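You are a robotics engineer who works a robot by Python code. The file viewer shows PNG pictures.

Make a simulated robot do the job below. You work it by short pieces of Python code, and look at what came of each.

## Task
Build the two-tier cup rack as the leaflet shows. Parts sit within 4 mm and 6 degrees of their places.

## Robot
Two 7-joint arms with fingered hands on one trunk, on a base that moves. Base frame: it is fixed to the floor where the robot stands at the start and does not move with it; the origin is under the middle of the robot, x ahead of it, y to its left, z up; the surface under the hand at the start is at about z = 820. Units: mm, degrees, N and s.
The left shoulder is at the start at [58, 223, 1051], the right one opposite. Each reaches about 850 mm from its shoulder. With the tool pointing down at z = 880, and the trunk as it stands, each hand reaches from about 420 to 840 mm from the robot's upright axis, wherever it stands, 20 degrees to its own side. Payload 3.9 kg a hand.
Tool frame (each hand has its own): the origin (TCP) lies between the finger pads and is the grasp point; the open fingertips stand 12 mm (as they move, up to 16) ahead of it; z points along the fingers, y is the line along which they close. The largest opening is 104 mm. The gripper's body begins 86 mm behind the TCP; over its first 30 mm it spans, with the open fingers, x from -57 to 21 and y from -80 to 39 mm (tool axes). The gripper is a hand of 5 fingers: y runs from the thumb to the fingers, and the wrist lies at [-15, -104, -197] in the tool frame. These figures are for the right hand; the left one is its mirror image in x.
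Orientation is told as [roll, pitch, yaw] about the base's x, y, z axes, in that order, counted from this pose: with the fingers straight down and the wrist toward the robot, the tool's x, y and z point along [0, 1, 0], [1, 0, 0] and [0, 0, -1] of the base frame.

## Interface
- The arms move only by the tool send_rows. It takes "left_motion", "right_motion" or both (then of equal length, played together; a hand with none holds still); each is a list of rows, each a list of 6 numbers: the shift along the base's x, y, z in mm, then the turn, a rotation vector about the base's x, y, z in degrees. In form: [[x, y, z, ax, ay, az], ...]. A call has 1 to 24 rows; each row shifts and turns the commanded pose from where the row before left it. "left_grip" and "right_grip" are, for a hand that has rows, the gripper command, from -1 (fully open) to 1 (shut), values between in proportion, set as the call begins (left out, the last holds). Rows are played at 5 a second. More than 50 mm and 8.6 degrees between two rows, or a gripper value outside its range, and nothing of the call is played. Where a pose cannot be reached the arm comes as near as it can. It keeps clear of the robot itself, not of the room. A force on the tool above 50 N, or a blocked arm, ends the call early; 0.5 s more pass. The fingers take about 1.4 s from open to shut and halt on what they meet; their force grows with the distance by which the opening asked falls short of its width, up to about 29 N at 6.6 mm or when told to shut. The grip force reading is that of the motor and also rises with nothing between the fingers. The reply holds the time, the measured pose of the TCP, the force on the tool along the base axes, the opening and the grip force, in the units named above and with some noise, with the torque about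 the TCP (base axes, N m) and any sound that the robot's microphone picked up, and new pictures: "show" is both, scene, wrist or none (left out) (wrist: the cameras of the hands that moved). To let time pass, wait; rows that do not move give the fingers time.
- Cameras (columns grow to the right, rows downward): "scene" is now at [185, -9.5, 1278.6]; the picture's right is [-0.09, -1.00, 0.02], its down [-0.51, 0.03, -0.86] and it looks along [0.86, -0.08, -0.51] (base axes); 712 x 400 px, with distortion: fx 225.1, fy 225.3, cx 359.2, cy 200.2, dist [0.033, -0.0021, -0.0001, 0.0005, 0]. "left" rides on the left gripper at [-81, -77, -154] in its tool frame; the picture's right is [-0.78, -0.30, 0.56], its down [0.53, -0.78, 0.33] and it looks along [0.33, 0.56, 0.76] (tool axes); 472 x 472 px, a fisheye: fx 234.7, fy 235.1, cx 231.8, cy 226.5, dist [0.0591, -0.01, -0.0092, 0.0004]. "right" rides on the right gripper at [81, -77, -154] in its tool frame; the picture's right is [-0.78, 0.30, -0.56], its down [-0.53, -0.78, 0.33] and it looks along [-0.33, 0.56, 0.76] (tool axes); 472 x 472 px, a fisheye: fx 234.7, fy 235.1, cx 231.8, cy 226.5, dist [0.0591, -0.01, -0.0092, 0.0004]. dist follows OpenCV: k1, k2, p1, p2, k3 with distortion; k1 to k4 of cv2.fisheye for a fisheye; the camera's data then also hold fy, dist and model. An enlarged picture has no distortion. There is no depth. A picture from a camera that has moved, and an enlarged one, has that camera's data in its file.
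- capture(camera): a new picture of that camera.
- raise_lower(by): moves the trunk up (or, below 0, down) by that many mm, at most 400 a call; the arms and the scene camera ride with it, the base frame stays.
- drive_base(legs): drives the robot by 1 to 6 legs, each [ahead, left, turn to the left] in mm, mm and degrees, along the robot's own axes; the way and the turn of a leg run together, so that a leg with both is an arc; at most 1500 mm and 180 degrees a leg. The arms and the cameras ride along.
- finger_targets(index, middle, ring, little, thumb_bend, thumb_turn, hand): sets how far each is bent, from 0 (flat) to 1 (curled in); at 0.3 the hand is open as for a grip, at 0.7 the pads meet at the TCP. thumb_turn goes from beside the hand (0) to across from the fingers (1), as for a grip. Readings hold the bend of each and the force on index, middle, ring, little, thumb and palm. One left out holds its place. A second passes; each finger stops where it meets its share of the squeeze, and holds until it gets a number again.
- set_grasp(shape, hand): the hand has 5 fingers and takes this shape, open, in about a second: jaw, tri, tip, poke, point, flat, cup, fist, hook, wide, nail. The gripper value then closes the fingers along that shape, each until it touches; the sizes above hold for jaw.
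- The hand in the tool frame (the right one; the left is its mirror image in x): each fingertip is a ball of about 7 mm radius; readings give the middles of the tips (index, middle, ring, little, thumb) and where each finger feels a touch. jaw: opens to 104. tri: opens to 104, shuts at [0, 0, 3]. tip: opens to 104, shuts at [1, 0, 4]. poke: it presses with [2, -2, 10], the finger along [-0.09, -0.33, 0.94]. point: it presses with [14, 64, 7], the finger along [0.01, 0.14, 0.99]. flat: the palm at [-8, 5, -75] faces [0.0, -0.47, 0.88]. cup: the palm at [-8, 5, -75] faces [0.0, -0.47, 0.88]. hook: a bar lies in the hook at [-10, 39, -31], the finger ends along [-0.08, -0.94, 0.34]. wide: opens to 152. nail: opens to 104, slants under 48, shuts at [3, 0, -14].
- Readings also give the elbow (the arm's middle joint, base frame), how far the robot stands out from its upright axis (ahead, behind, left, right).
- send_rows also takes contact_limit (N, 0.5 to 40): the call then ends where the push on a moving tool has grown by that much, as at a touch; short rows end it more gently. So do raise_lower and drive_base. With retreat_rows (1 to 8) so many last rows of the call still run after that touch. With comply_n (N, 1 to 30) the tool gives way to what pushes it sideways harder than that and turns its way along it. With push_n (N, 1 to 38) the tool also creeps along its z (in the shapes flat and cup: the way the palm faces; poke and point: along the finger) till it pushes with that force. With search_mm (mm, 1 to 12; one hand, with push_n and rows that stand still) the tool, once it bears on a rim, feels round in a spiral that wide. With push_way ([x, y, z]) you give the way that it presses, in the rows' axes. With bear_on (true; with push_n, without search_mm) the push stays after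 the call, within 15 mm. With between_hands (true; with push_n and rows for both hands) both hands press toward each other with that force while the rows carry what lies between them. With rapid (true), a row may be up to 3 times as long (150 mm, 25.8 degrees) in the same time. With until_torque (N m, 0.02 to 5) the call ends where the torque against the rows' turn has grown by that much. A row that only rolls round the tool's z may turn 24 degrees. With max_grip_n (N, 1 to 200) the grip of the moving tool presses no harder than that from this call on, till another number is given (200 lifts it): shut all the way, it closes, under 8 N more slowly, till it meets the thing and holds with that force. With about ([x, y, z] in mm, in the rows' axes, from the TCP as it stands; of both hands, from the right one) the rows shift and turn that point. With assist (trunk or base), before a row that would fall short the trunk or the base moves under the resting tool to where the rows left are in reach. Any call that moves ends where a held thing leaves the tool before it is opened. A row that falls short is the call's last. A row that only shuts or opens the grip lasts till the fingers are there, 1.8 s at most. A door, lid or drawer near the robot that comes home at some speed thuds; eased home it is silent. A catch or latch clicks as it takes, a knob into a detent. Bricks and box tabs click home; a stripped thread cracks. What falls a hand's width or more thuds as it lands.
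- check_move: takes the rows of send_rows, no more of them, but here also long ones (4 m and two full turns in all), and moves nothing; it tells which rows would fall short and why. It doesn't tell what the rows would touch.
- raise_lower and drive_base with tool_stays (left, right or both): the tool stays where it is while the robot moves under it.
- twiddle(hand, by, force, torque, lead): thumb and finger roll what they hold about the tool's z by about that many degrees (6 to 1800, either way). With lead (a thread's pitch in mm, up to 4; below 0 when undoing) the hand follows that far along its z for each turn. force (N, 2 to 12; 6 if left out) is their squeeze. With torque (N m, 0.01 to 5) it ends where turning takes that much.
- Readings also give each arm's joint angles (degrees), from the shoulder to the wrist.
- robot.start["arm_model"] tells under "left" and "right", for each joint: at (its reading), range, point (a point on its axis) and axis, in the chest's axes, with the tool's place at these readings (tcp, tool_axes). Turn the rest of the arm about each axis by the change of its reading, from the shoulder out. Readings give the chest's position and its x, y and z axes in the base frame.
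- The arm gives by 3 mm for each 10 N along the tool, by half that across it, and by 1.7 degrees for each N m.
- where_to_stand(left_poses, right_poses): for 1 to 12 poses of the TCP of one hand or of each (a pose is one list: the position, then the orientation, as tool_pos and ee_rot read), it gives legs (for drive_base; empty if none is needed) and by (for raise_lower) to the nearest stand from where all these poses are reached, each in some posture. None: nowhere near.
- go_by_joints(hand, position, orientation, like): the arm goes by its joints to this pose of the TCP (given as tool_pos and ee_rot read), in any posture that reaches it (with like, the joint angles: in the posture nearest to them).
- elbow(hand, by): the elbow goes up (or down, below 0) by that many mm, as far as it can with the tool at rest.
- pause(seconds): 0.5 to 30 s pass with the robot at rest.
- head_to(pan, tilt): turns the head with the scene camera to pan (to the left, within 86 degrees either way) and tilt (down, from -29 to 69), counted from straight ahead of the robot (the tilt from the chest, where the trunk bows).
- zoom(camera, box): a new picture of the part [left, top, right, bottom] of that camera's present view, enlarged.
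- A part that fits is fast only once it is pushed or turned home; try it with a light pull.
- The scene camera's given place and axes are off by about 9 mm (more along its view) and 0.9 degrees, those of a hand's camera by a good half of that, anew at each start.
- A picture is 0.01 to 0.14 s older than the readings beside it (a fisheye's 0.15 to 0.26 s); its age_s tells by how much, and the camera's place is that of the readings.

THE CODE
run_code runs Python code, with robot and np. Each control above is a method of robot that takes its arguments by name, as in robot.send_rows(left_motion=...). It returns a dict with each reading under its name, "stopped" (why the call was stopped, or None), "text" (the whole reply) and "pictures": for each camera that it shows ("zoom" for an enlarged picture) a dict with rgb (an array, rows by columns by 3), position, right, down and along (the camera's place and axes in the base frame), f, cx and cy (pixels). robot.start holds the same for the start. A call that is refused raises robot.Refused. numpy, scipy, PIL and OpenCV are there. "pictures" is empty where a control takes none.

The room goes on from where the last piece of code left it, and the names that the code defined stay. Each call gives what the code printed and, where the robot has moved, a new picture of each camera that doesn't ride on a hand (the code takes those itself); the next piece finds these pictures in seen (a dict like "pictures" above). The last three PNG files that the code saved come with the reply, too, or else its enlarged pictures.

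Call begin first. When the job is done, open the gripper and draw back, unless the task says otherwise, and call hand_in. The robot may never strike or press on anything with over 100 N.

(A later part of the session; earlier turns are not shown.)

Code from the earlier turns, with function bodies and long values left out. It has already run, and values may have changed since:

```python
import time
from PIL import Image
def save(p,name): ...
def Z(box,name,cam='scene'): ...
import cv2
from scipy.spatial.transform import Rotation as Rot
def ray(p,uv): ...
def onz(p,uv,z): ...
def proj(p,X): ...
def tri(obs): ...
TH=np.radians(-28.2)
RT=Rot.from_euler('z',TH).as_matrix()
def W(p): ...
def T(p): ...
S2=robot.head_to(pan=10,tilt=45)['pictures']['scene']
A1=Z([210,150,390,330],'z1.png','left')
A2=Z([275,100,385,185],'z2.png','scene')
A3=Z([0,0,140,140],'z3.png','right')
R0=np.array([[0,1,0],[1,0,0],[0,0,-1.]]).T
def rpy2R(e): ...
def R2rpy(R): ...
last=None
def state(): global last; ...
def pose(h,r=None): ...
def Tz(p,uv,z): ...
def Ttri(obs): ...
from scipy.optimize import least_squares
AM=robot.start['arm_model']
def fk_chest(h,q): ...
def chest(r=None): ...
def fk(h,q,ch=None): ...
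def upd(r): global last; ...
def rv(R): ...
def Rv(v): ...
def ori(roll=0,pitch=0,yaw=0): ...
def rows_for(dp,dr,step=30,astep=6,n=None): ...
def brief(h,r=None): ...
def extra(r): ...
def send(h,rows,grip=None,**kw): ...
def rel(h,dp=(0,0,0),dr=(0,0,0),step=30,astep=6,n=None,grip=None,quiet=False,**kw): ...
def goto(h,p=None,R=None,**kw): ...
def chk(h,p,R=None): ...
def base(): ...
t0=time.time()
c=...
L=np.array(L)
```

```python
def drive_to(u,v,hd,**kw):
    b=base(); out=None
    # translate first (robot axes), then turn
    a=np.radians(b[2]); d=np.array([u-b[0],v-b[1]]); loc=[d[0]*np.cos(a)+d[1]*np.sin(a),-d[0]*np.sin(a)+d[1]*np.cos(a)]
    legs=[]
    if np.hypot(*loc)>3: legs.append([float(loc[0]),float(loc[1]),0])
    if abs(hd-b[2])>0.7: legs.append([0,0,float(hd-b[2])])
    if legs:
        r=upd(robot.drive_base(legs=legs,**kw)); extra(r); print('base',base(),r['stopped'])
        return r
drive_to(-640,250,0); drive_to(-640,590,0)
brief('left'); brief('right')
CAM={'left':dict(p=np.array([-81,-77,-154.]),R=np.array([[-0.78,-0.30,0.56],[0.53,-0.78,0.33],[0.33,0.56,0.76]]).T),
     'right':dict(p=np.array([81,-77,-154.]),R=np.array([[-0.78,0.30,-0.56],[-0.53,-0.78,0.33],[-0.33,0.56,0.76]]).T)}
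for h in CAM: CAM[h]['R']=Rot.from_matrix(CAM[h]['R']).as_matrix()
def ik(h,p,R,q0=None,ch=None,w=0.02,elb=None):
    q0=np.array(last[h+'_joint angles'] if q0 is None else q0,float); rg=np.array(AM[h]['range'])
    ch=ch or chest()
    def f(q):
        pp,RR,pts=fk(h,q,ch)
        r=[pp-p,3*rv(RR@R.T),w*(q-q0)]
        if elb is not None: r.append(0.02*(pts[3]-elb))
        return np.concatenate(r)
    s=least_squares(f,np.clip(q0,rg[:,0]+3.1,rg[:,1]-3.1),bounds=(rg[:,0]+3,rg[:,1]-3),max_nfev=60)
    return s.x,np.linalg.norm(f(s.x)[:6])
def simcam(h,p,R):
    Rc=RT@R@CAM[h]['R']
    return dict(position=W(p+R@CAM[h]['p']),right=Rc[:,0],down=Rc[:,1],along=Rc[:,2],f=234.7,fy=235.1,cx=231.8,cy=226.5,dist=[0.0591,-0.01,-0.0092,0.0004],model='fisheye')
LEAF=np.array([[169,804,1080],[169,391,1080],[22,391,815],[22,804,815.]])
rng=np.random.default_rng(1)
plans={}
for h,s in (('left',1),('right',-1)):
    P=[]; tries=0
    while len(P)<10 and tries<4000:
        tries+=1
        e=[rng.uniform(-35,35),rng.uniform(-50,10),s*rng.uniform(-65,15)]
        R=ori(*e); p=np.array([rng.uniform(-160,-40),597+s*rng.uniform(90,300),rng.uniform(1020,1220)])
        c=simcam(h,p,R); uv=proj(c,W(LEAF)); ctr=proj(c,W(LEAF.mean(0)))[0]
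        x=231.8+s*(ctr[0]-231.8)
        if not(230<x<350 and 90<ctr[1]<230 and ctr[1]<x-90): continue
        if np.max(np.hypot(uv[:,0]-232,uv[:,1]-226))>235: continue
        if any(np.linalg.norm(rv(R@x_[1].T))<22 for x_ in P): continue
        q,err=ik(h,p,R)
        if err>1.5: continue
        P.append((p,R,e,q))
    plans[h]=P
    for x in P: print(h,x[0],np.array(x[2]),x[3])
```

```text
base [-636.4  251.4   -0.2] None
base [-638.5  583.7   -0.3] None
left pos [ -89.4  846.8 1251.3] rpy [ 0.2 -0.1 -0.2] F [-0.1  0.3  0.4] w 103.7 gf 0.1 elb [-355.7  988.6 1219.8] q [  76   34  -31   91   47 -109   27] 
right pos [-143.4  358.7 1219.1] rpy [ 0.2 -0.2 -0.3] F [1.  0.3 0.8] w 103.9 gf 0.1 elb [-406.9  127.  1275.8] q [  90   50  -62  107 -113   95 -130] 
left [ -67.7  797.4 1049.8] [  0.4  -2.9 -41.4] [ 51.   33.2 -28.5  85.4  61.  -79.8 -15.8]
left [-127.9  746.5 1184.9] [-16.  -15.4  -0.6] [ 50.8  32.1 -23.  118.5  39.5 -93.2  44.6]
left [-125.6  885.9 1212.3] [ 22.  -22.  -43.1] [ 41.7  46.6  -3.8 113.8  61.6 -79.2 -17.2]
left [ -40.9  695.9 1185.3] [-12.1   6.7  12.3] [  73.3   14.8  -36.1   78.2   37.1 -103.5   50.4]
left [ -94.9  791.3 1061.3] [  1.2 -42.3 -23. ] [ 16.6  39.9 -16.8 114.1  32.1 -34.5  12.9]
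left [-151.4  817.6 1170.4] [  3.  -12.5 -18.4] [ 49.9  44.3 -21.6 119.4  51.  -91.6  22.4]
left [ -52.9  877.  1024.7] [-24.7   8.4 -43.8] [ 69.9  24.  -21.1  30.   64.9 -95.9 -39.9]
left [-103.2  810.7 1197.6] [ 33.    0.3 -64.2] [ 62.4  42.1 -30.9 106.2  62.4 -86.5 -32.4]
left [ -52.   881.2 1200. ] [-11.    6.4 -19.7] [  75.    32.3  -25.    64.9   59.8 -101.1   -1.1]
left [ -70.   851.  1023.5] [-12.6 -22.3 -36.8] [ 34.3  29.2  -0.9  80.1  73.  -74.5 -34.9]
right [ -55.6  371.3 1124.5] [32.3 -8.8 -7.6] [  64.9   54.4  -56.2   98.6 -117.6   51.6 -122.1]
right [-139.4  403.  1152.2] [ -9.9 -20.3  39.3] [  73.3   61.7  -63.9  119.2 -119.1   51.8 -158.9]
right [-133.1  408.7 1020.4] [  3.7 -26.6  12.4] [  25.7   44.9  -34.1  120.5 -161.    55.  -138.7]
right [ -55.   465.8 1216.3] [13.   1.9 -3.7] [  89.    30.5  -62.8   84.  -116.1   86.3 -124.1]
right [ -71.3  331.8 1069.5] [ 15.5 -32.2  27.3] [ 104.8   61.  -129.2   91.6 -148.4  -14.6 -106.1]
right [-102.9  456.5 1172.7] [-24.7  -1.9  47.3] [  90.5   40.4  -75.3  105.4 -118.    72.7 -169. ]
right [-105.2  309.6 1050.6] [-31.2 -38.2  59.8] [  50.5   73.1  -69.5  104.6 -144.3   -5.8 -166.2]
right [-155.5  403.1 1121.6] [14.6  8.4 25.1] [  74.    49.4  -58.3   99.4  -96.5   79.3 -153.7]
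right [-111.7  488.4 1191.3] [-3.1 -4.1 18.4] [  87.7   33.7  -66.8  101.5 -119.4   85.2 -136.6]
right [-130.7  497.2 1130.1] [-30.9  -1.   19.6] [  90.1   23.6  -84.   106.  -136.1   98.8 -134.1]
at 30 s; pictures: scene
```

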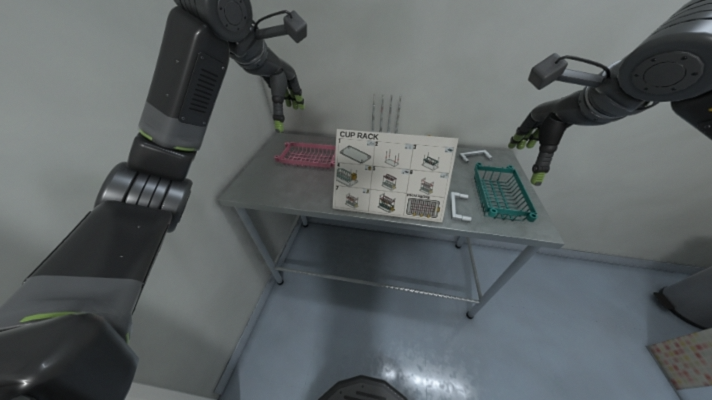

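```python
def cap(c): return robot.capture(camera=c)['pictures'][c]
def zoom_pts(c,pts,margin=8,p=None,minsz=0):
    p=p or cap(c); uv=proj(p,W(pts)); H,Wd=p['rgb'].shape[:2]
    lo=uv.min(0)-margin; hi=uv.max(0)+margin
    ctr=(lo+hi)/2; sz=np.maximum(hi-lo,minsz); lo=ctr-sz/2; hi=ctr+sz/2
    box=[int(max(0,lo[0])),int(max(0,lo[1])),int(min(Wd,hi[0])),int(min(H,hi[1]))]
    return robot.zoom(camera=c,box=box)['pictures']['zoom']
def montage(ps,name='m.png',w=236,cols=5):
    ims=[]
    for p in ps:
        a=p['rgb'] if isinstance(p,dict) else p
        s=w/max(a.shape[:2]); b=cv2.resize(a,None,fx=s,fy=s,interpolation=cv2.INTER_AREA); c=np.zeros((w,w,3),np.uint8); c[:b.shape[0],:b.shape[1]]=b[:w,:w]; ims.append(c)
    while len(ims)%cols: ims.append(np.zeros((w,w,3),np.uint8))
    Image.fromarray(np.vstack([np.hstack(ims[i:i+cols]) for i in range(0,len(ims),cols)])).save(name)
CAL={'left':[],'right':[],'scene':[]}
for h,s in (('left',1),('right',-1)):
    home=pose(h)
    for p,R,e,q in plans[h]:
        r=goto(h,p,R,step=40,astep=7,quiet=True)
        if r['stopped']: print(r['stopped'])
        state()
        z=zoom_pts(h,LEAF); z['tool']=pose(h); CAL[h].append(z)
        print(h,pose(h)[0]-p,rv(pose(h)[1]@R.T),z['f'])
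    goto(h,[-120,590+s*280,1220],ori(0,0,0))
montage(CAL['left']+CAL['right'])
```

```text
>> left joints allow a turn about the tool's z of: [80.0, -180.0]
left [-2.   4.8 -1.2] [-0.2  0.   0.2] 292.9
  >> left joints allow a turn about the tool's z of: [210.0, -120.0]
left [ 1.  -1.6 -0.3] [-0.2 -0.1 -0.2] 397.9
  >> left joints allow a turn about the tool's z of: [180.0, -90.0]
left [0.3 0.8 1.3] [-0.1 -0.   0.2] 375.7
  >> left joints allow a turn about the tool's z of: [100.0, -80.0]
left [-1.5  1.2 -0. ] [ 0.4 -0.  -0.1] 338.0
  >> left joints allow a turn about the tool's z of: [20.0, -110.0]
left [ 1.6 -0.6  0.9] [ 0.   0.1 -0. ] 259.3
  >> left joints allow a turn about the tool's z of: [200.0, -130.0]
left [-1.1  0.2 -1.3] [-0.   0.  -0.4] 322.3
  >> left joints allow a turn about the tool's z of: [0.0, -120.0]
left [0.7 1.4 0.9] [0.  0.3 0.4] 260.8
  >> left joints allow a turn about the tool's z of: [160.0, -100.0]
left [-2.6 -5.4  0.4] [ 0.  -0.2 -0.1] 482.5
  >> left joints allow a turn about the tool's z of: [50.0, -110.0]
left [ 1.6  1.1 -0. ] [-0.   0.1 -0.2] 327.9
  >> left joints allow a turn about the tool's z of: [80.0, -210.0]
left [ 0.1  1.2 -2.5] [ 0.1 -0.1  0.4] 367.6
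  >> left joints allow a turn about the tool's z of: [110.0, -130.0]
left pos [-120.4  869.6 1223.5] rpy [-0.2  0.2 -0.5] F [ 0.5  0.4 -0.6] w 103.7 gf 0.2 elb [-395.  1035.  1217.8] q [  73   45  -36  100   57 -103   33] 
  >> right joints allow a turn about the tool's z of: [150.0, -20.0]
right [ 0.  -2.2  0.4] [-0.   0.3 -0.1] 401.6
  >> right joints allow a turn about the tool's z of: [340.0, 0.0]
right [1.2 1.7 0.2] [ 0.  -0.1  0.2] 393.1
  >> right joints allow a turn about the tool's z of: [0.0, -30.0]
right [-0.1 -0.9 -0.1] [0.1 0.  0.1] 256.2
  >> right joints allow a turn about the tool's z of: [90.0, -40.0]
right [1.6 2.4 1.4] [-0.   0.2 -0.1] 376.8
  >> right joints allow a turn about the tool's z of: [10.0, -80.0]
right [-2.6 -1.  -1.9] [-0.  -0.  -0.1] 368.2
  >> right hand out of reach, approached as far as the arm can: row 3 (row 3: joint 3, 5 at its end (1 is at the shoulder); short by 12.0 mm and 4.0 degrees) | right joints allow a turn about the tool's z of: [360.0, 0.0]
right [ 20.7 -80.  -68.6] [31.5  0.1 -4.2] 351.3
  >> right joints allow a turn about the tool's z of: [60.0, 0.0]
right [-0.1 -1.7  0.2] [-0.1  0.1  0.2] 421.4
  >> right joints allow a turn about the tool's z of: [160.0, -10.0]
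right [1.  0.8 0.2] [-0.3  0.   0. ] 312.9
  >> right joints allow a turn about the tool's z of: [150.0, -30.0]
right [-1.8  0.6 -1.4] [ 0.2 -0.1 -0.1] 346.0
  >> right joints allow a turn about the tool's z of: [130.0, -40.0]
right [0.7 0.9 0.9] [-0.   0.2 -0.2] 190.4
  >> right joints allow a turn about the tool's z of: [130.0, -20.0]
right pos [-120.4  309.8 1218.3] rpy [ 0.  -0.2  0.2] F [ 0.7  0.7 -0.3] w 103.9 gf 0.0 elb [-472.2  114.9 1411.5] q [ 134   53 -123  100  -91   62 -134]
at 88 s; pictures: scene, m.png
```

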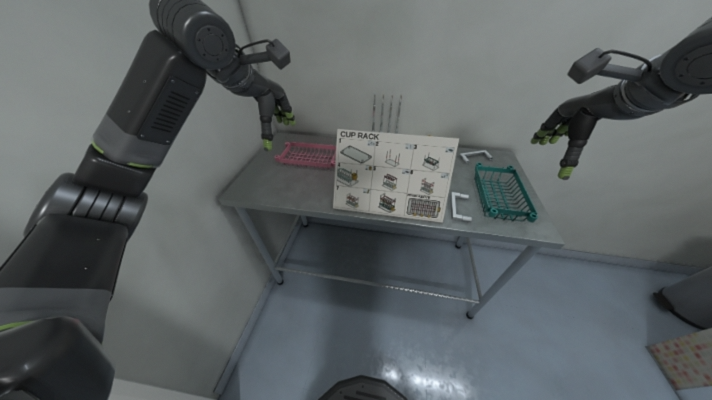

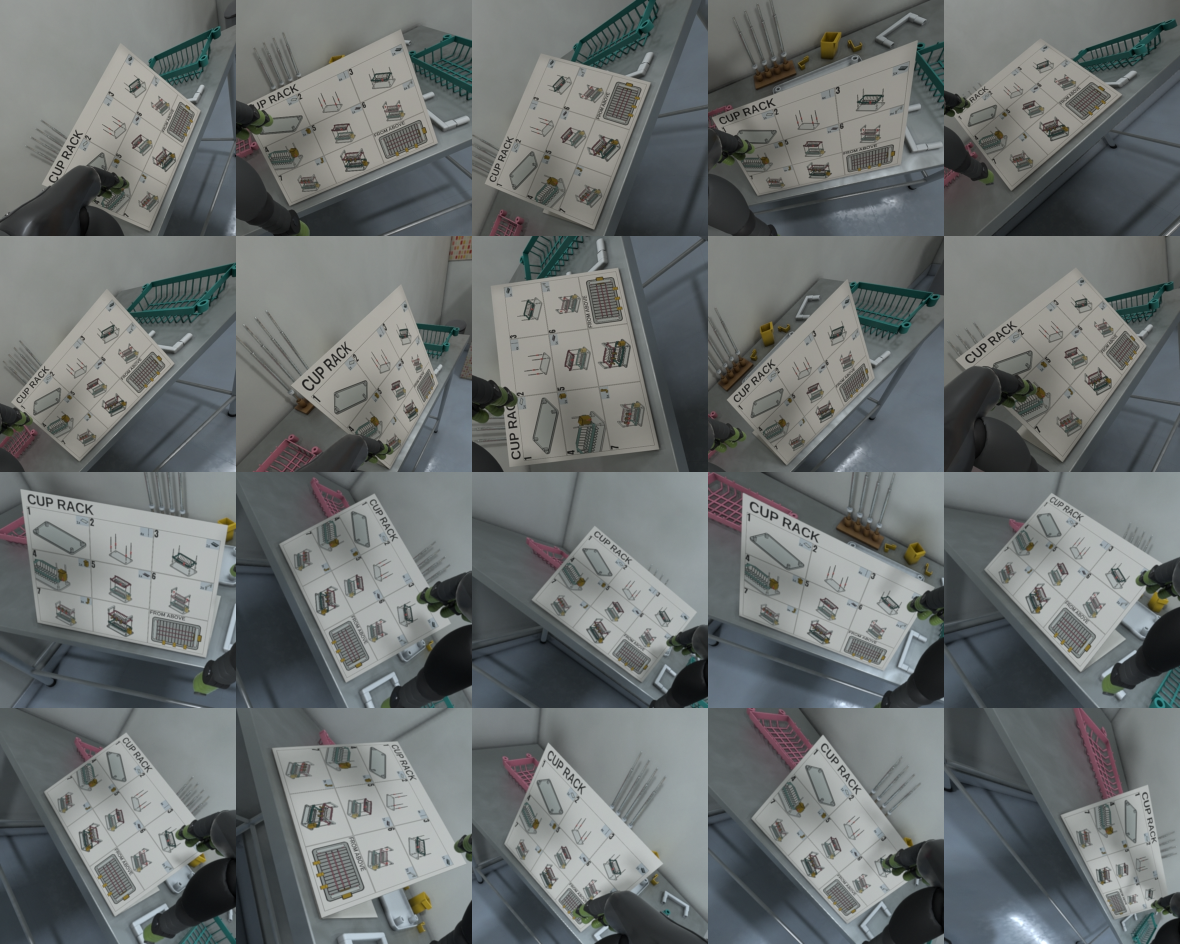

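```python
for pan,tilt in [(0,35),(25,30),(-25,30),(20,55),(-20,55),(0,10),(40,40),(-40,40),(0,40)]:
    upd(robot.head_to(pan=pan,tilt=tilt)); state()
    z=zoom_pts('scene',LEAF); CAL['scene'].append(z)
DEL={'left':np.zeros(6),'right':np.zeros(6),'scene':np.zeros(6)}
def corr(p,c,d=None):
    d=DEL[c] if d is None else d
    R=Rot.from_matrix(np.array([p['right'],p['down'],p['along']]).T).as_matrix()
    q=dict(p); q['position']=np.array(p['position'])+R@d[:3]; R2=R@Rv(d[3:])
    q['right'],q['down'],q['along']=R2.T; q['cam']=c
    return q
# leaflet plane: origin (table frame), rotation
LP=np.r_[169,804,1080,0,0,0.]
ex=np.array([0,-1,0.]); ey=np.array([-147,0,-265.]); ey/=np.linalg.norm(ey); RL0=np.c_[ex,ey,np.cross(ex,ey)]
def lp3(xy,lp): return W(lp[:3]+np.c_[xy,np.zeros(len(xy))]@(Rv(lp[3:])@RL0).T)
def rectify(p,lp,s=1.5,box=(-30,-30,450,340),gray=True):
    xs=np.arange(box[0],box[2],1/s); ys=np.arange(box[1],box[3],1/s)
    c=np.array([[xs[0],ys[0]],[xs[-1],ys[0]],[xs[-1],ys[-1]],[xs[0],ys[-1]]])
    uv=proj(p,lp3(c,lp)); H=cv2.getPerspectiveTransform(np.float32([[0,0],[len(xs)-1,0],[len(xs)-1,len(ys)-1],[0,len(ys)-1]]),np.float32(uv))
    im=cv2.warpPerspective(p['rgb'],H,(len(xs),len(ys)),flags=cv2.INTER_CUBIC|cv2.WARP_INVERSE_MAP)
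    if gray:
        g=cv2.cvtColor(im,cv2.COLOR_RGB2GRAY).astype(np.float32); g=cv2.GaussianBlur(g,(0,0),1.2); im=g/(cv2.GaussianBlur(g,(0,0),10)+5)
    return im,H
def match_all(lp,search):
    ref,_=rectify(corr(CAL['scene'][0],'scene'),lp)
    m=np.zeros(ref.shape,np.uint8); m[70:-70,70:-70]=255
    pts=cv2.goodFeaturesToTrack(ref,70,0.02,28,mask=m,blockSize=9).reshape(-1,2).astype(int)
    obs=[]; hw=22
    for c in CAL:
        for i,p in enumerate(CAL[c]):
            im,H=rectify(corr(p,c),lp); imp=cv2.copyMakeBorder(im,60,60,60,60,cv2.BORDER_REPLICATE); o=[]
            for j,(x,y) in enumerate(pts):
                t=ref[y-hw:y+hw+1,x-hw:x+hw+1]; a=imp[60+y-hw-search:60+y+hw+search+1,60+x-hw-search:60+x+hw+search+1]
                cc=cv2.matchTemplate(a,t,cv2.TM_CCOEFF_NORMED); _,mx,_,(a0,b0)=cv2.minMaxLoc(cc)
                if mx<0.8 or min(a0,b0)==0 or max(a0,b0)==2*search: continue
                dx=0.5*(cc[b0,a0-1]-cc[b0,a0+1])/(cc[b0,a0-1]-2*mx+cc[b0,a0+1]); dy=0.5*(cc[b0-1,a0]-cc[b0+1,a0])/(cc[b0-1,a0]-2*mx+cc[b0+1,a0])
                q=H@np.array([x+a0-search+dx,y+b0-search+dy,1]); o.append((j,q[0]/q[2],q[1]/q[2]))
            obs.append((c,i,np.array(o)))
    return pts/1.5-30,obs
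def fit(xy,obs):
    def unpack(x): return {c:x[6*k:6*k+6] for k,c in enumerate(CAL)},x[18:24],x[24:]
    def xy2(a):
        x,y=xy[:,0]/400,xy[:,1]/300
        return np.c_[xy[:,0]*(1+a[0]/400)+a[2]*y+a[3]*x*x+a[4]*x*y, xy[:,1]*(1+a[1]/300)+a[3]*x*y*300/400+a[4]*y*y*300/400]
    def f(x,split=False):
        D,lp,a=unpack(x); X=lp3(xy2(a),lp); r=[]
        for c,i,o in obs:
            if len(o)<4: continue
            p=corr(CAL[c][i],c,D[c]); Xi=X[o[:,0].astype(int)]
            r.append(((proj(p,Xi)-o[:,1:])/p['f']*np.linalg.norm(Xi-p['position'],axis=1)[:,None]).ravel())
        if split: return r
        return np.concatenate(r+[x[:18]*np.tile([.3,.3,.3,3,3,3],3)])
    s=least_squares(f,np.r_[np.concatenate([DEL[c] for c in CAL]),LP,np.zeros(5)],loss='soft_l1',f_scale=1.0)
    return unpack(s.x),f(s.x,True)
for search in (36,12):
    xy,obs=match_all(LP,search); print([len(o[2]) for o in obs])
    (D,lp,a),res=fit(xy,obs); DEL.update(D); LP=lp
    print({c:np.round(D[c],2).tolist() for c in D},lp,a)
    print([round(float(np.sqrt(np.mean(r**2))),2) for r in res])
montage([rectify(corr(CAL[c][0],c),LP,gray=False)[0] for c in CAL],w=400,cols=3)
```

```text
[64, 68, 70, 69, 68, 70, 62, 68, 70, 64, 70, 70, 69, 69, 69, 69, 70, 61, 67, 56, 70, 70, 70, 70, 70, 63, 70, 70, 70]
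{'left': [0.01, -1.78, -7.95, 0.25, 0.29, -0.13], 'right': [-1.45, 2.43, -5.78, -0.34, -0.39, -0.07], 'scene': [-2.16, 0.56, 2.75, 0.46, -0.28, 0.24]} [ 176.8  810.8 1083.7    0.     0.8   -0.6] [ 2.9  1.1  1.9 -2.1 -3.1]
[1.28, 1.13, 1.1, 2.53, 2.45, 3.59, 0.5, 2.18, 3.26, 1.98, 1.35, 2.02, 1.7, 1.76, 1.34, 2.93, 2.08, 1.63, 2.34, 0.62, 0.14, 2.25, 1.63, 0.77, 1.83, 2.68, 2.7, 0.92, 0.91]
[63, 67, 70, 68, 68, 70, 62, 66, 70, 65, 70, 70, 69, 68, 69, 69, 68, 60, 65, 59, 70, 69, 70, 70, 69, 62, 69, 70, 70]
{'left': [0.16, -1.69, -7.88, 0.26, 0.27, -0.13], 'right': [-1.29, 2.5, -5.73, -0.33, -0.41, -0.07], 'scene': [-2.16, 0.53, 2.71, 0.46, -0.28, 0.23]} [ 176.9  810.9 1084.     0.1    0.8   -0.6] [ 0.1  0.1  0.1  0.3 -0. ]
[1.32, 0.84, 0.46, 0.31, 0.86, 1.49, 0.52, 0.74, 1.42, 1.19, 0.69, 0.36, 1.15, 1.07, 0.98, 1.01, 0.66, 0.37, 1.0, 0.59, 0.13, 0.92, 0.76, 1.03, 0.78, 0.56, 1.15, 0.41, 0.14]
at 106 s; pictures: scene, m.png
```

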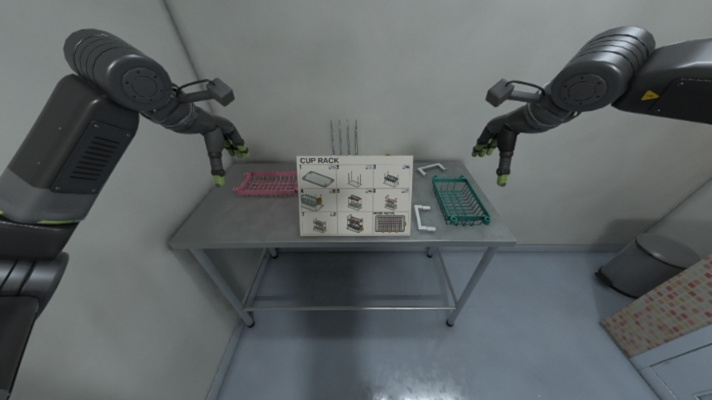

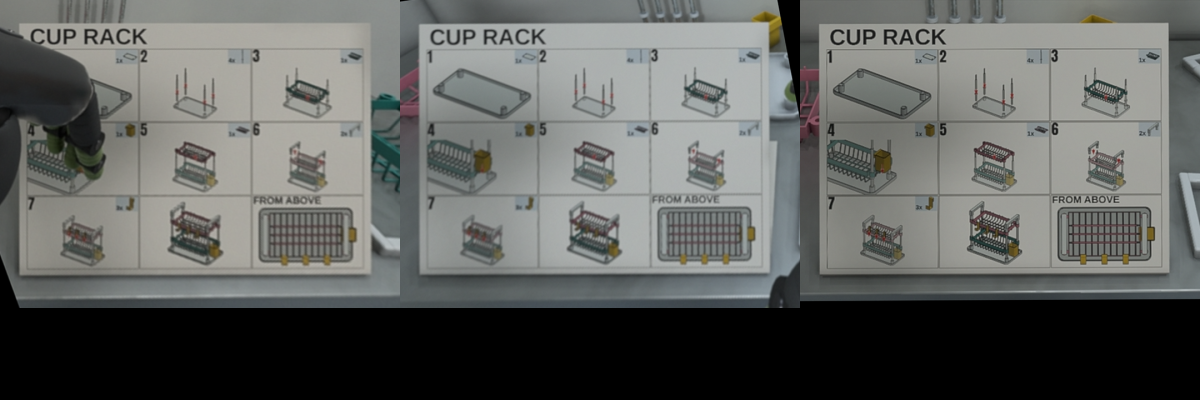

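```python
def shot(c): return corr(cap(c),c)
def zp(c,pts,margin=8,minsz=0):
    return corr(zoom_pts(c,pts,margin,shot(c),minsz),c)
def extra(r):
    out=[l for l in r['text'].split('\n') if not (l.startswith(('left_','right_','time_s','trunk travel','robot x','stands out','chest ','head pan')) or 'joints allow' in l)]
    if out: print('  >>',' | '.join(out))
def panel(c,box,s):
    pts=T(lp3(np.array([[box[0],box[1]],[box[2],box[1]],[box[2],box[3]],[box[0],box[3]]],float),LP))
    z=zp(c,pts,3); return rectify(z,LP,s,box,False)[0]
upd(robot.elbow(hand='right',by=-130)); brief('right')
goto('right',[-20,370,1000],ori(15,-15,5)); state()
FA=panel('right',(268,200,412,296),8); Image.fromarray(FA).save('z1.png')
Image.fromarray(panel('right',(135,200,275,296),8)).save('z2.png')
Image.fromarray(panel('right',(0,112,140,206),7)).save('z3.png')
```

```text
right pos [-119.5  308.8 1220.1] rpy [ 0.  -0.3  0.2] F [ 0.5 -0.2 -0.2] w 103.9 gf 0.0 elb [-426.8  110.  1284.3] q [  92   55  -65  100 -110   88 -139] 
right pos [-18.8 370.1 999.4] rpy [ 15.1 -14.9   5. ] F [ 0.1 -0.   0.1] w 103.9 gf 0.1 elb [-421.2  130.7 1168. ] q [  63   48  -69   87 -128   37 -136]
at 112 s; pictures: scene, z1.png, z2.png, z3.png
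```

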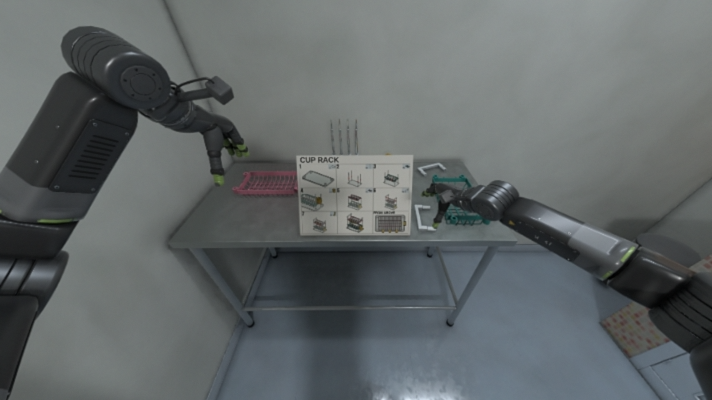

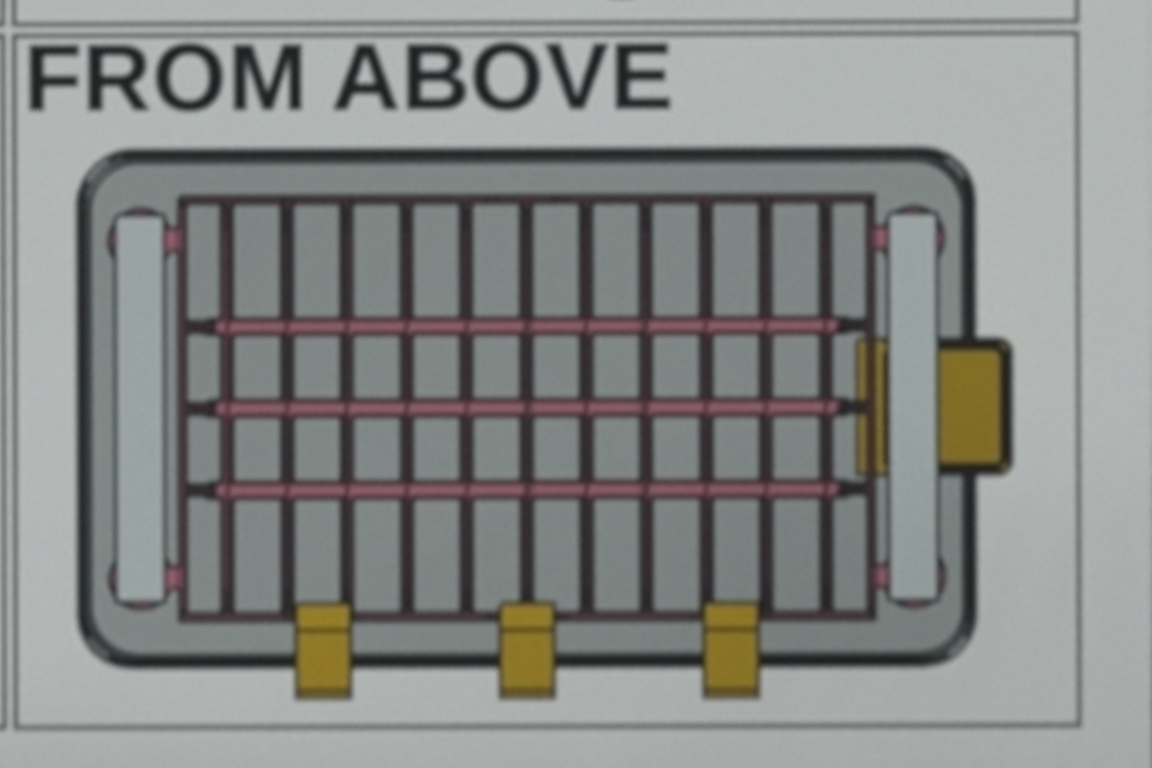

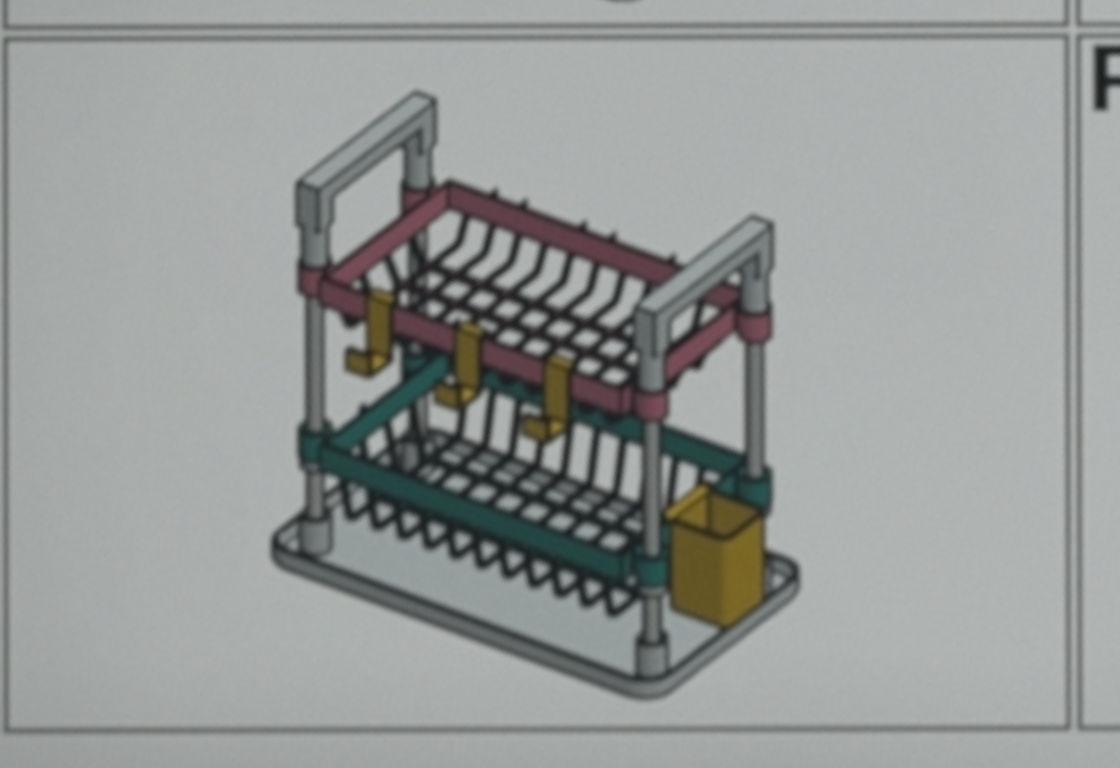

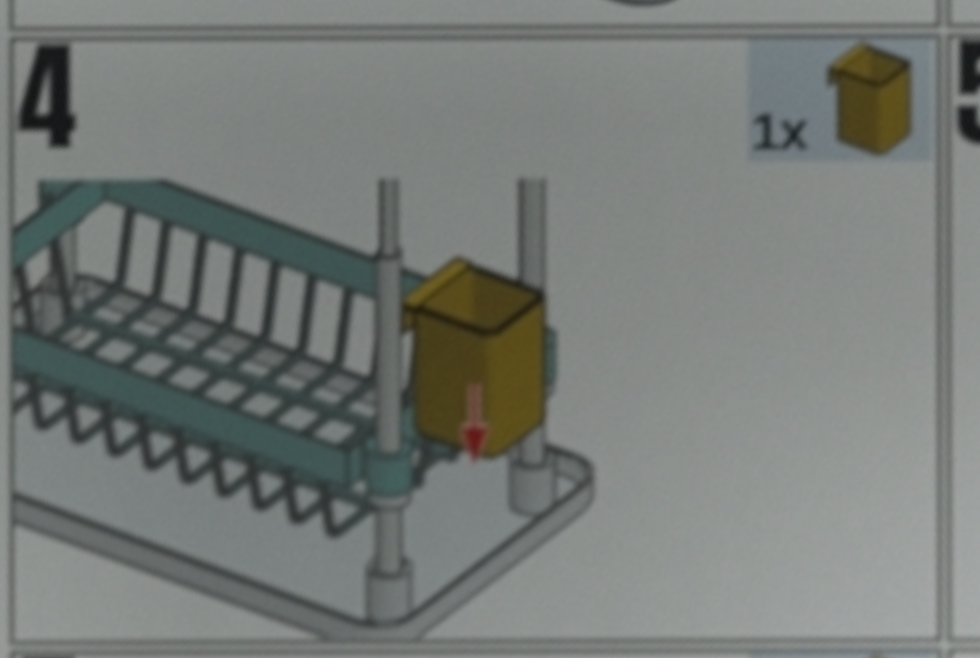

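```python
goto('right',[-120,330,1220],ori(0,0,0)); state()
Sa=corr(robot.head_to(pan=0,tilt=55)['pictures']['scene'],'scene'); state()
Ra=shot('right'); La=shot('left')
Image.fromarray(cv2.resize(np.hstack([La['rgb'],Ra['rgb']]),None,fx=1.5,fy=1.5)).save('a.png')
print(base(),last['stands out'])
```

```text
right pos [-118.8  330.7 1223.1] rpy [-0.3  0.2 -0.2] F [-0.4 -0.1  0.1] w 103.9 gf 0.0 elb [-410.9  122.4 1288. ] q [  92   51  -65  100 -111   91 -136] 
[-638.6  583.8   -0.3] [597.0, 307.0, 529.0, 544.0]
at 116 s; pictures: scene, a.png
```

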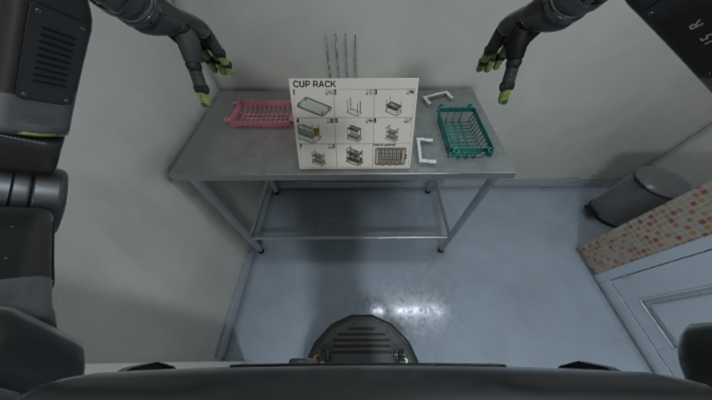

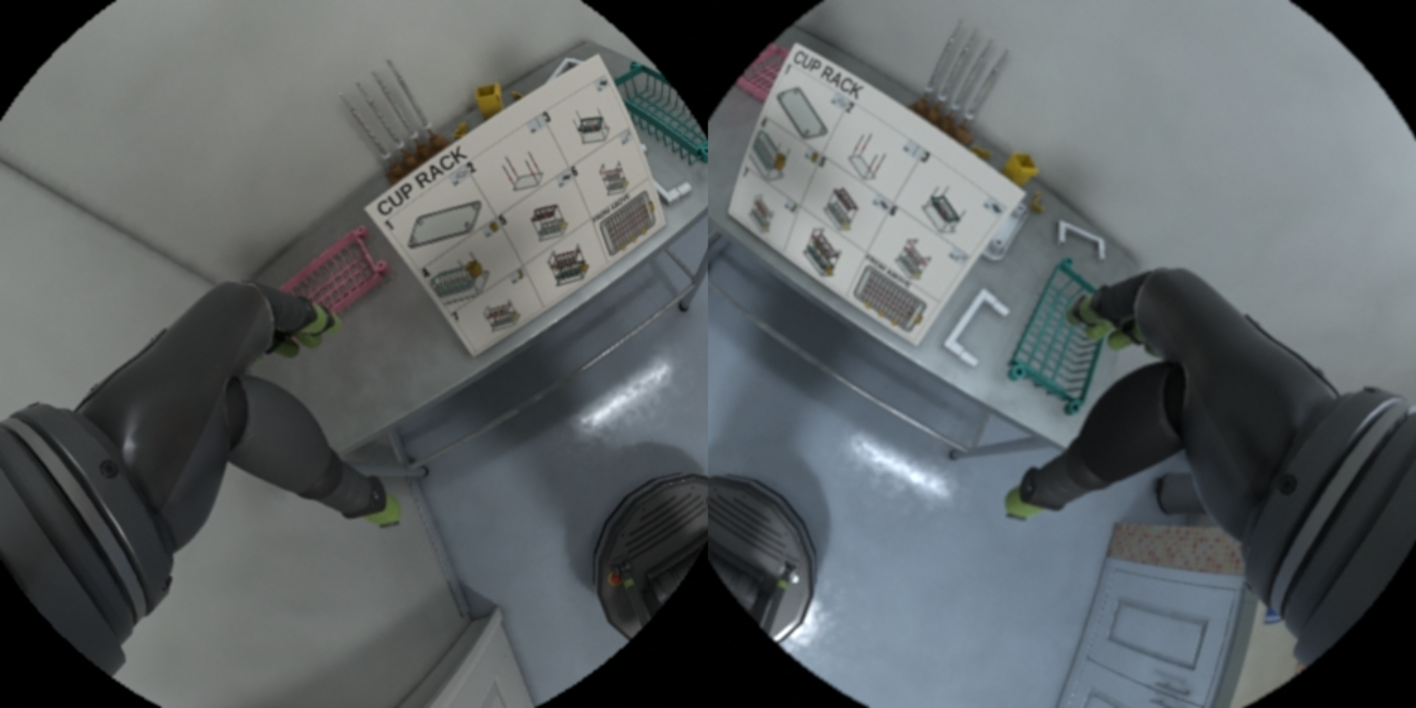

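```python
def L_(x,y): return (x/1.5,y/1.5)
def R_(x,y): return ((x-708)/1.5,y/1.5)
print('footL',Ttri([(Sa,(261,251)),(La,L_(422,472))]),'footR',Ttri([(Sa,(441,251)),(La,L_(685,305)),(Ra,R_(955,455))]))
for z in (100,150,200): print(z,'bar',Tz(Sa,(350,238),z),Tz(La,L_(560,385),z),Tz(Ra,R_(850,392),z))
b=base()
for z in (100,200,280):
    P=np.r_[Tz(Sa,[(360,315),(330,326),(390,326),(308,357),(417,360)],z),Tz(La,[L_(690,475),L_(640,487),L_(603,525),L_(594,575),L_(610,625)],z),Tz(Ra,[R_(730,476),R_(785,497),R_(815,550),R_(815,600)],z)]
    d=P[:,:2]-b[:2]; print(z,np.hypot(*d.T),np.degrees(np.arctan2(d[:,1],d[:,0])))
print('walls',Tz(Sa,[(530,187),(590,187),(240,300),(222,355)],0))
print('table',Ttri([(Sa,(516,173)),(corr(S2,'scene'),(470,298))]),Tz(Sa,[(516,173),(168,174),(472,89),(223,90)],812))
```

```text
footL (array([  54.3, 1280.2,  -21.5]), [3.9, 3.9]) footR (array([45.7, 35.5, -9. ]), [4.7, 4.2, 4.4])
100 bar [[ 89.2 657.2 100. ]] [[ 58.2 648.6 100. ]] [[ 43.7 503.1 100. ]]
150 bar [[ 65.  654.8 150. ]] [[ 48.1 654.  150. ]] [[ 34.1 499.7 150. ]]
200 bar [[ 40.8 652.3 200. ]] [[ 38.  659.3 200. ]] [[ 24.6 496.3 200. ]]
100 [274.9 280.4 267.2 282.2 277.1 253.6 258.2 268.8 265.4 293.7 261.9 270.4 263.8 273.9] [  2.1  36.8 -33.3  70.4 -72.9 -40.6   0.5  37.5  73.9 114.9  31.4 -12.  -54.1 -91.6]
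200 [259.9 264.2 251.7 263.7 257.9 251.8 272.7 284.6 270.8 273.4 265.3 285.5 274.6 266.9] [  2.2  36.2 -32.6  69.4 -71.8 -32.8   3.7  35.8  67.8 107.   25.1 -13.1 -49.9 -84.2]
280 [248.  251.4 239.3 248.9 242.5 253.7 285.  297.4 277.2 261.3 270.3 297.6 284.2 264.7] [  2.2  35.7 -31.9  68.4 -70.7 -26.6   6.1  34.6  63.2  99.9  20.2 -14.  -46.8 -78.1]
walls [[  583.7  -780.9     0. ]
 [  578.  -1235.8     0. ]
 [ -261.1  1312.2     0. ]
 [ -526.6  1321.6     0. ]]
table (array([ 13.8,   1.7, 807.4]), [0.5, 0.5]) [[   9.2    5.7  812. ]
 [  15.6 1311.   812. ]
 [ 596.3    0.8  812. ]
 [ 604.  1306.1  812. ]]
at 116 s; pictures: none, as the robot has not moved
```

```python
drive_to(-420,500,-35)
drive_to(-290,500,-35,contact_limit=15)
brief('left'); brief('right'); print(last['stands out'])
upd(robot.head_to(pan=35,tilt=45))
for v in (730,607):
    for yaw in (-15,-25,-35): print(v,yaw,ik('left',[530,v,1060],ori(0,0,yaw)))
```

```text
base [-424.3  504.9  -34.7] None
base [-296.5  495.6  -34.9] None
left pos [ 294.2  436.3 1222.8] rpy [ -0.2   0.2 -35.3] F [-0.3  0.1  0.2] w 103.7 gf 0.0 elb [ 165.1  729.9 1222.3] q [  74   46  -38  100   58 -103   34] 
right pos [ -10.4   -5.7 1223.4] rpy [ -0.2   0.  -34.9] F [-0.6  0.3  0.6] w 103.9 gf 0.1 elb [-372.2  -11.  1289.2] q [  92   51  -65  100 -111   91 -136] 
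[597.0, 308.0, 530.0, 544.0]
730 -15 (array([ 63. ,  59.2, -33.2,  45.4,  59.5, -65.6,  -4.9]), np.float64(0.022657266250734814))
730 -25 (array([ 65.7,  57.3, -30.6,  38.5,  64.1, -67. , -21.3]), np.float64(0.03503638391111971))
730 -35 (array([ 72. ,  54.1, -29.3,  27.2,  66.5, -69.7, -39.1]), np.float64(0.07159420919762766))
607 -15 (array([ 67.4,  49.3, -39.4,  49. ,  50.8, -67.1,   9.4]), np.float64(0.018529211260587018))
607 -25 (array([ 68.2,  48.6, -36.8,  44.7,  56.8, -66.5,  -5.7]), np.float64(0.026012538738698684))
607 -35 (array([ 70.5,  46.8, -34.2,  37.7,  61.7, -67.6, -21.9]), np.float64(0.03979504391338319))
at 124 s; pictures: scene
```

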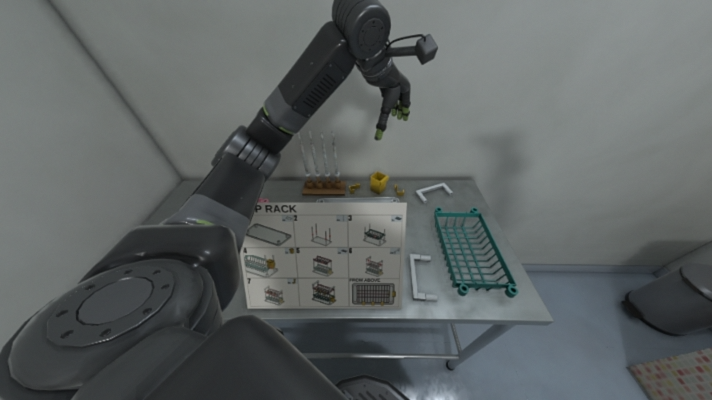

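```python
goto('right',[180,170,1030],ori(0,-15,35))
goto('left',[380,560,1170],ori(0,0,-20)); state()
SOCK=np.array([[303,675,835],[433,677,835],[435,380,835],[305,380,835.]])
PT=np.array([[530,730,1090],[530,600,1090],[530,730,820],[530,600,820.]])
l1=zp('left',SOCK,14); r1=zp('right',SOCK,12); 
r2=zp('right',PT,8); s2=zp('scene',PT,8)
def show(ps,name='m.png',sc=1):
    ims=[(p['rgb'] if isinstance(p,dict) else p) for p in ps]
    if sc!=1: ims=[cv2.resize(a,None,fx=sc,fy=sc,interpolation=cv2.INTER_CUBIC) for a in ims]
    H=max(a.shape[0] for a in ims)
    Image.fromarray(np.hstack([np.pad(a,((0,H-a.shape[0]),(0,0),(0,0))) for a in ims])).save(name)
show([l1,r1],'a.png'); show([r2,s2],'b.png'); show([shot('left'),shot('right')],'c.png')
```

```text
>> right hand out of reach, approached as far as the arm can: row 8 (row 8: joint 7 at its end (1 is at the shoulder); short by 6.0 mm and 1.0 degrees)
right pos [ 112.9  106.8 1097.8] rpy [ 2.1 -9.7 10.2] F [-0.8  0.2 -0.1] w 103.9 gf 0.1 elb [-316.     0.2 1262.1] q [  87   42  -85   92  -96   46 -173] 
left pos [ 381.8  559.9 1168.3] rpy [  0.1   0.  -20.2] F [-0.3 -0.6  0.5] w 103.7 gf 0.0 elb [ 134.6  816.4 1206.3] q [ 62  60 -32  95  55 -92  31]
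at 129 s; pictures: scene, a.png, b.png, c.png
```

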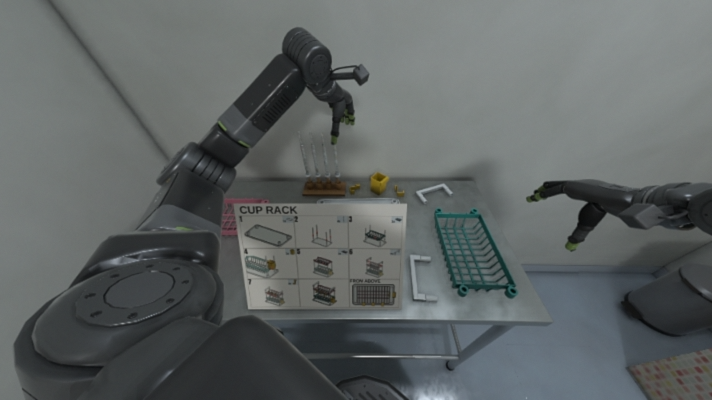

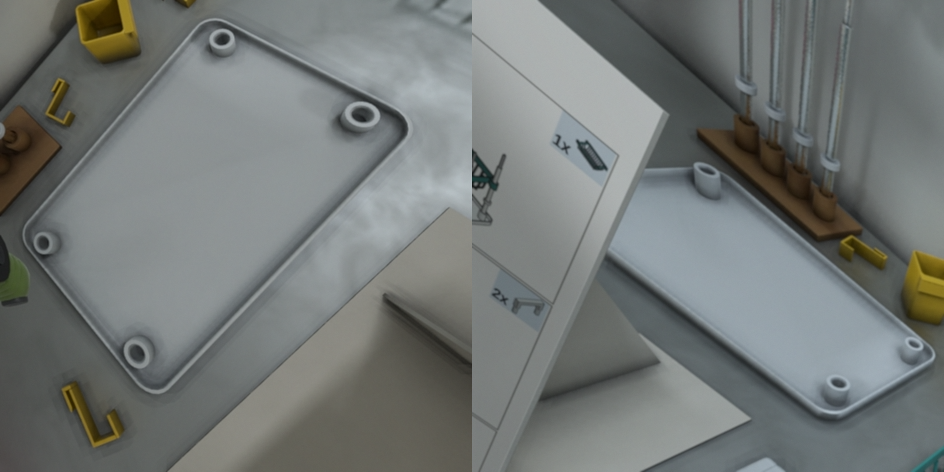

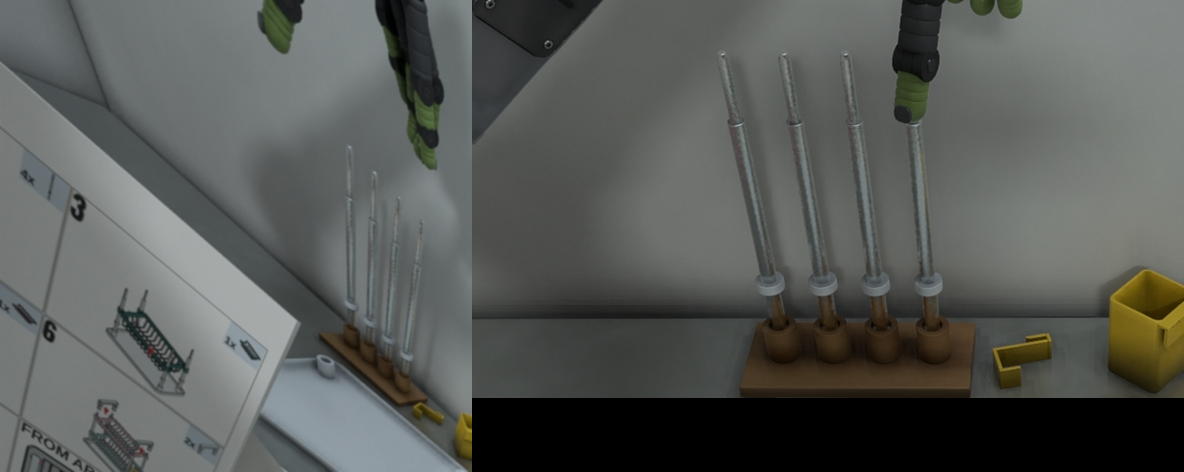

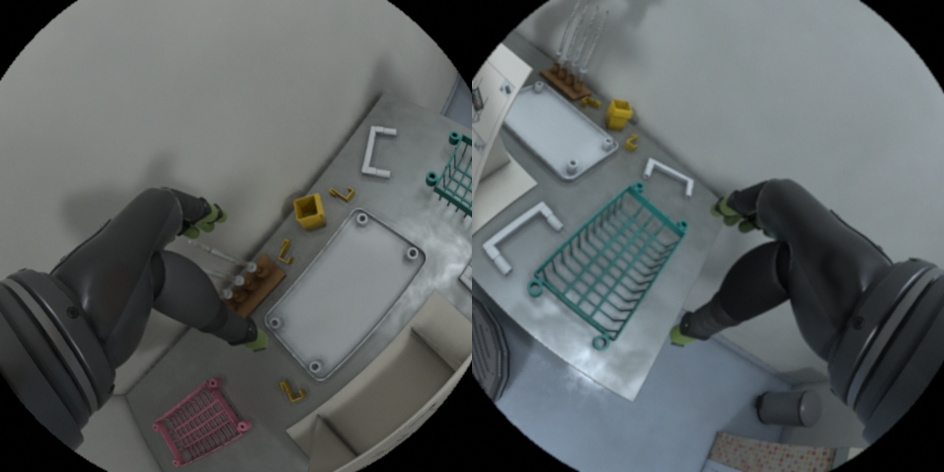

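```python
goto('right',[0,-20,1200],ori(0,-20,-20))
def gbj(h,p,R,like=None):
    a=dict(hand=h,position=[float(x) for x in W(p)],orientation=[float(x) for x in R2rpy(RT@R)])
    if like is not None: a['like']=[float(x) for x in like]
    r=upd(robot.go_by_joints(**a)); extra(r); brief(h); return r
q=np.array(last['right_joint angles']); q2=q.copy(); q2[4]+=180; q2[5]*=-1; q2[6]+=180
print(q2, fk('right',q2)[0])
try: gbj('right',[0,-20,1200],ori(0,-20,-20),q2)
except robot.Refused as e: print(e)
```

```text
right pos [  -2.3  -18.3 1201.1] rpy [ -0.2 -20.1 -20.3] F [ 0.1 -0.3 -0.7] w 103.9 gf 0.0 elb [-458.4  -14.6 1283.8] q [  93   67  -79  112 -116   54 -141] 
[ 93.3  66.6 -79.2 111.8  63.7 -54.1  38.8] [  -2.1  -18.7 1202.3]
right pos [   0.6  -19.7 1198.9] rpy [  0.1 -19.6 -20. ] F [ 0.8  1.2 -0.4] w 104.0 gf 0.0 elb [-452.  -13. 1273.] q [ 89  66 -74 111  64 -56  37]
at 136 s; pictures: scene
```

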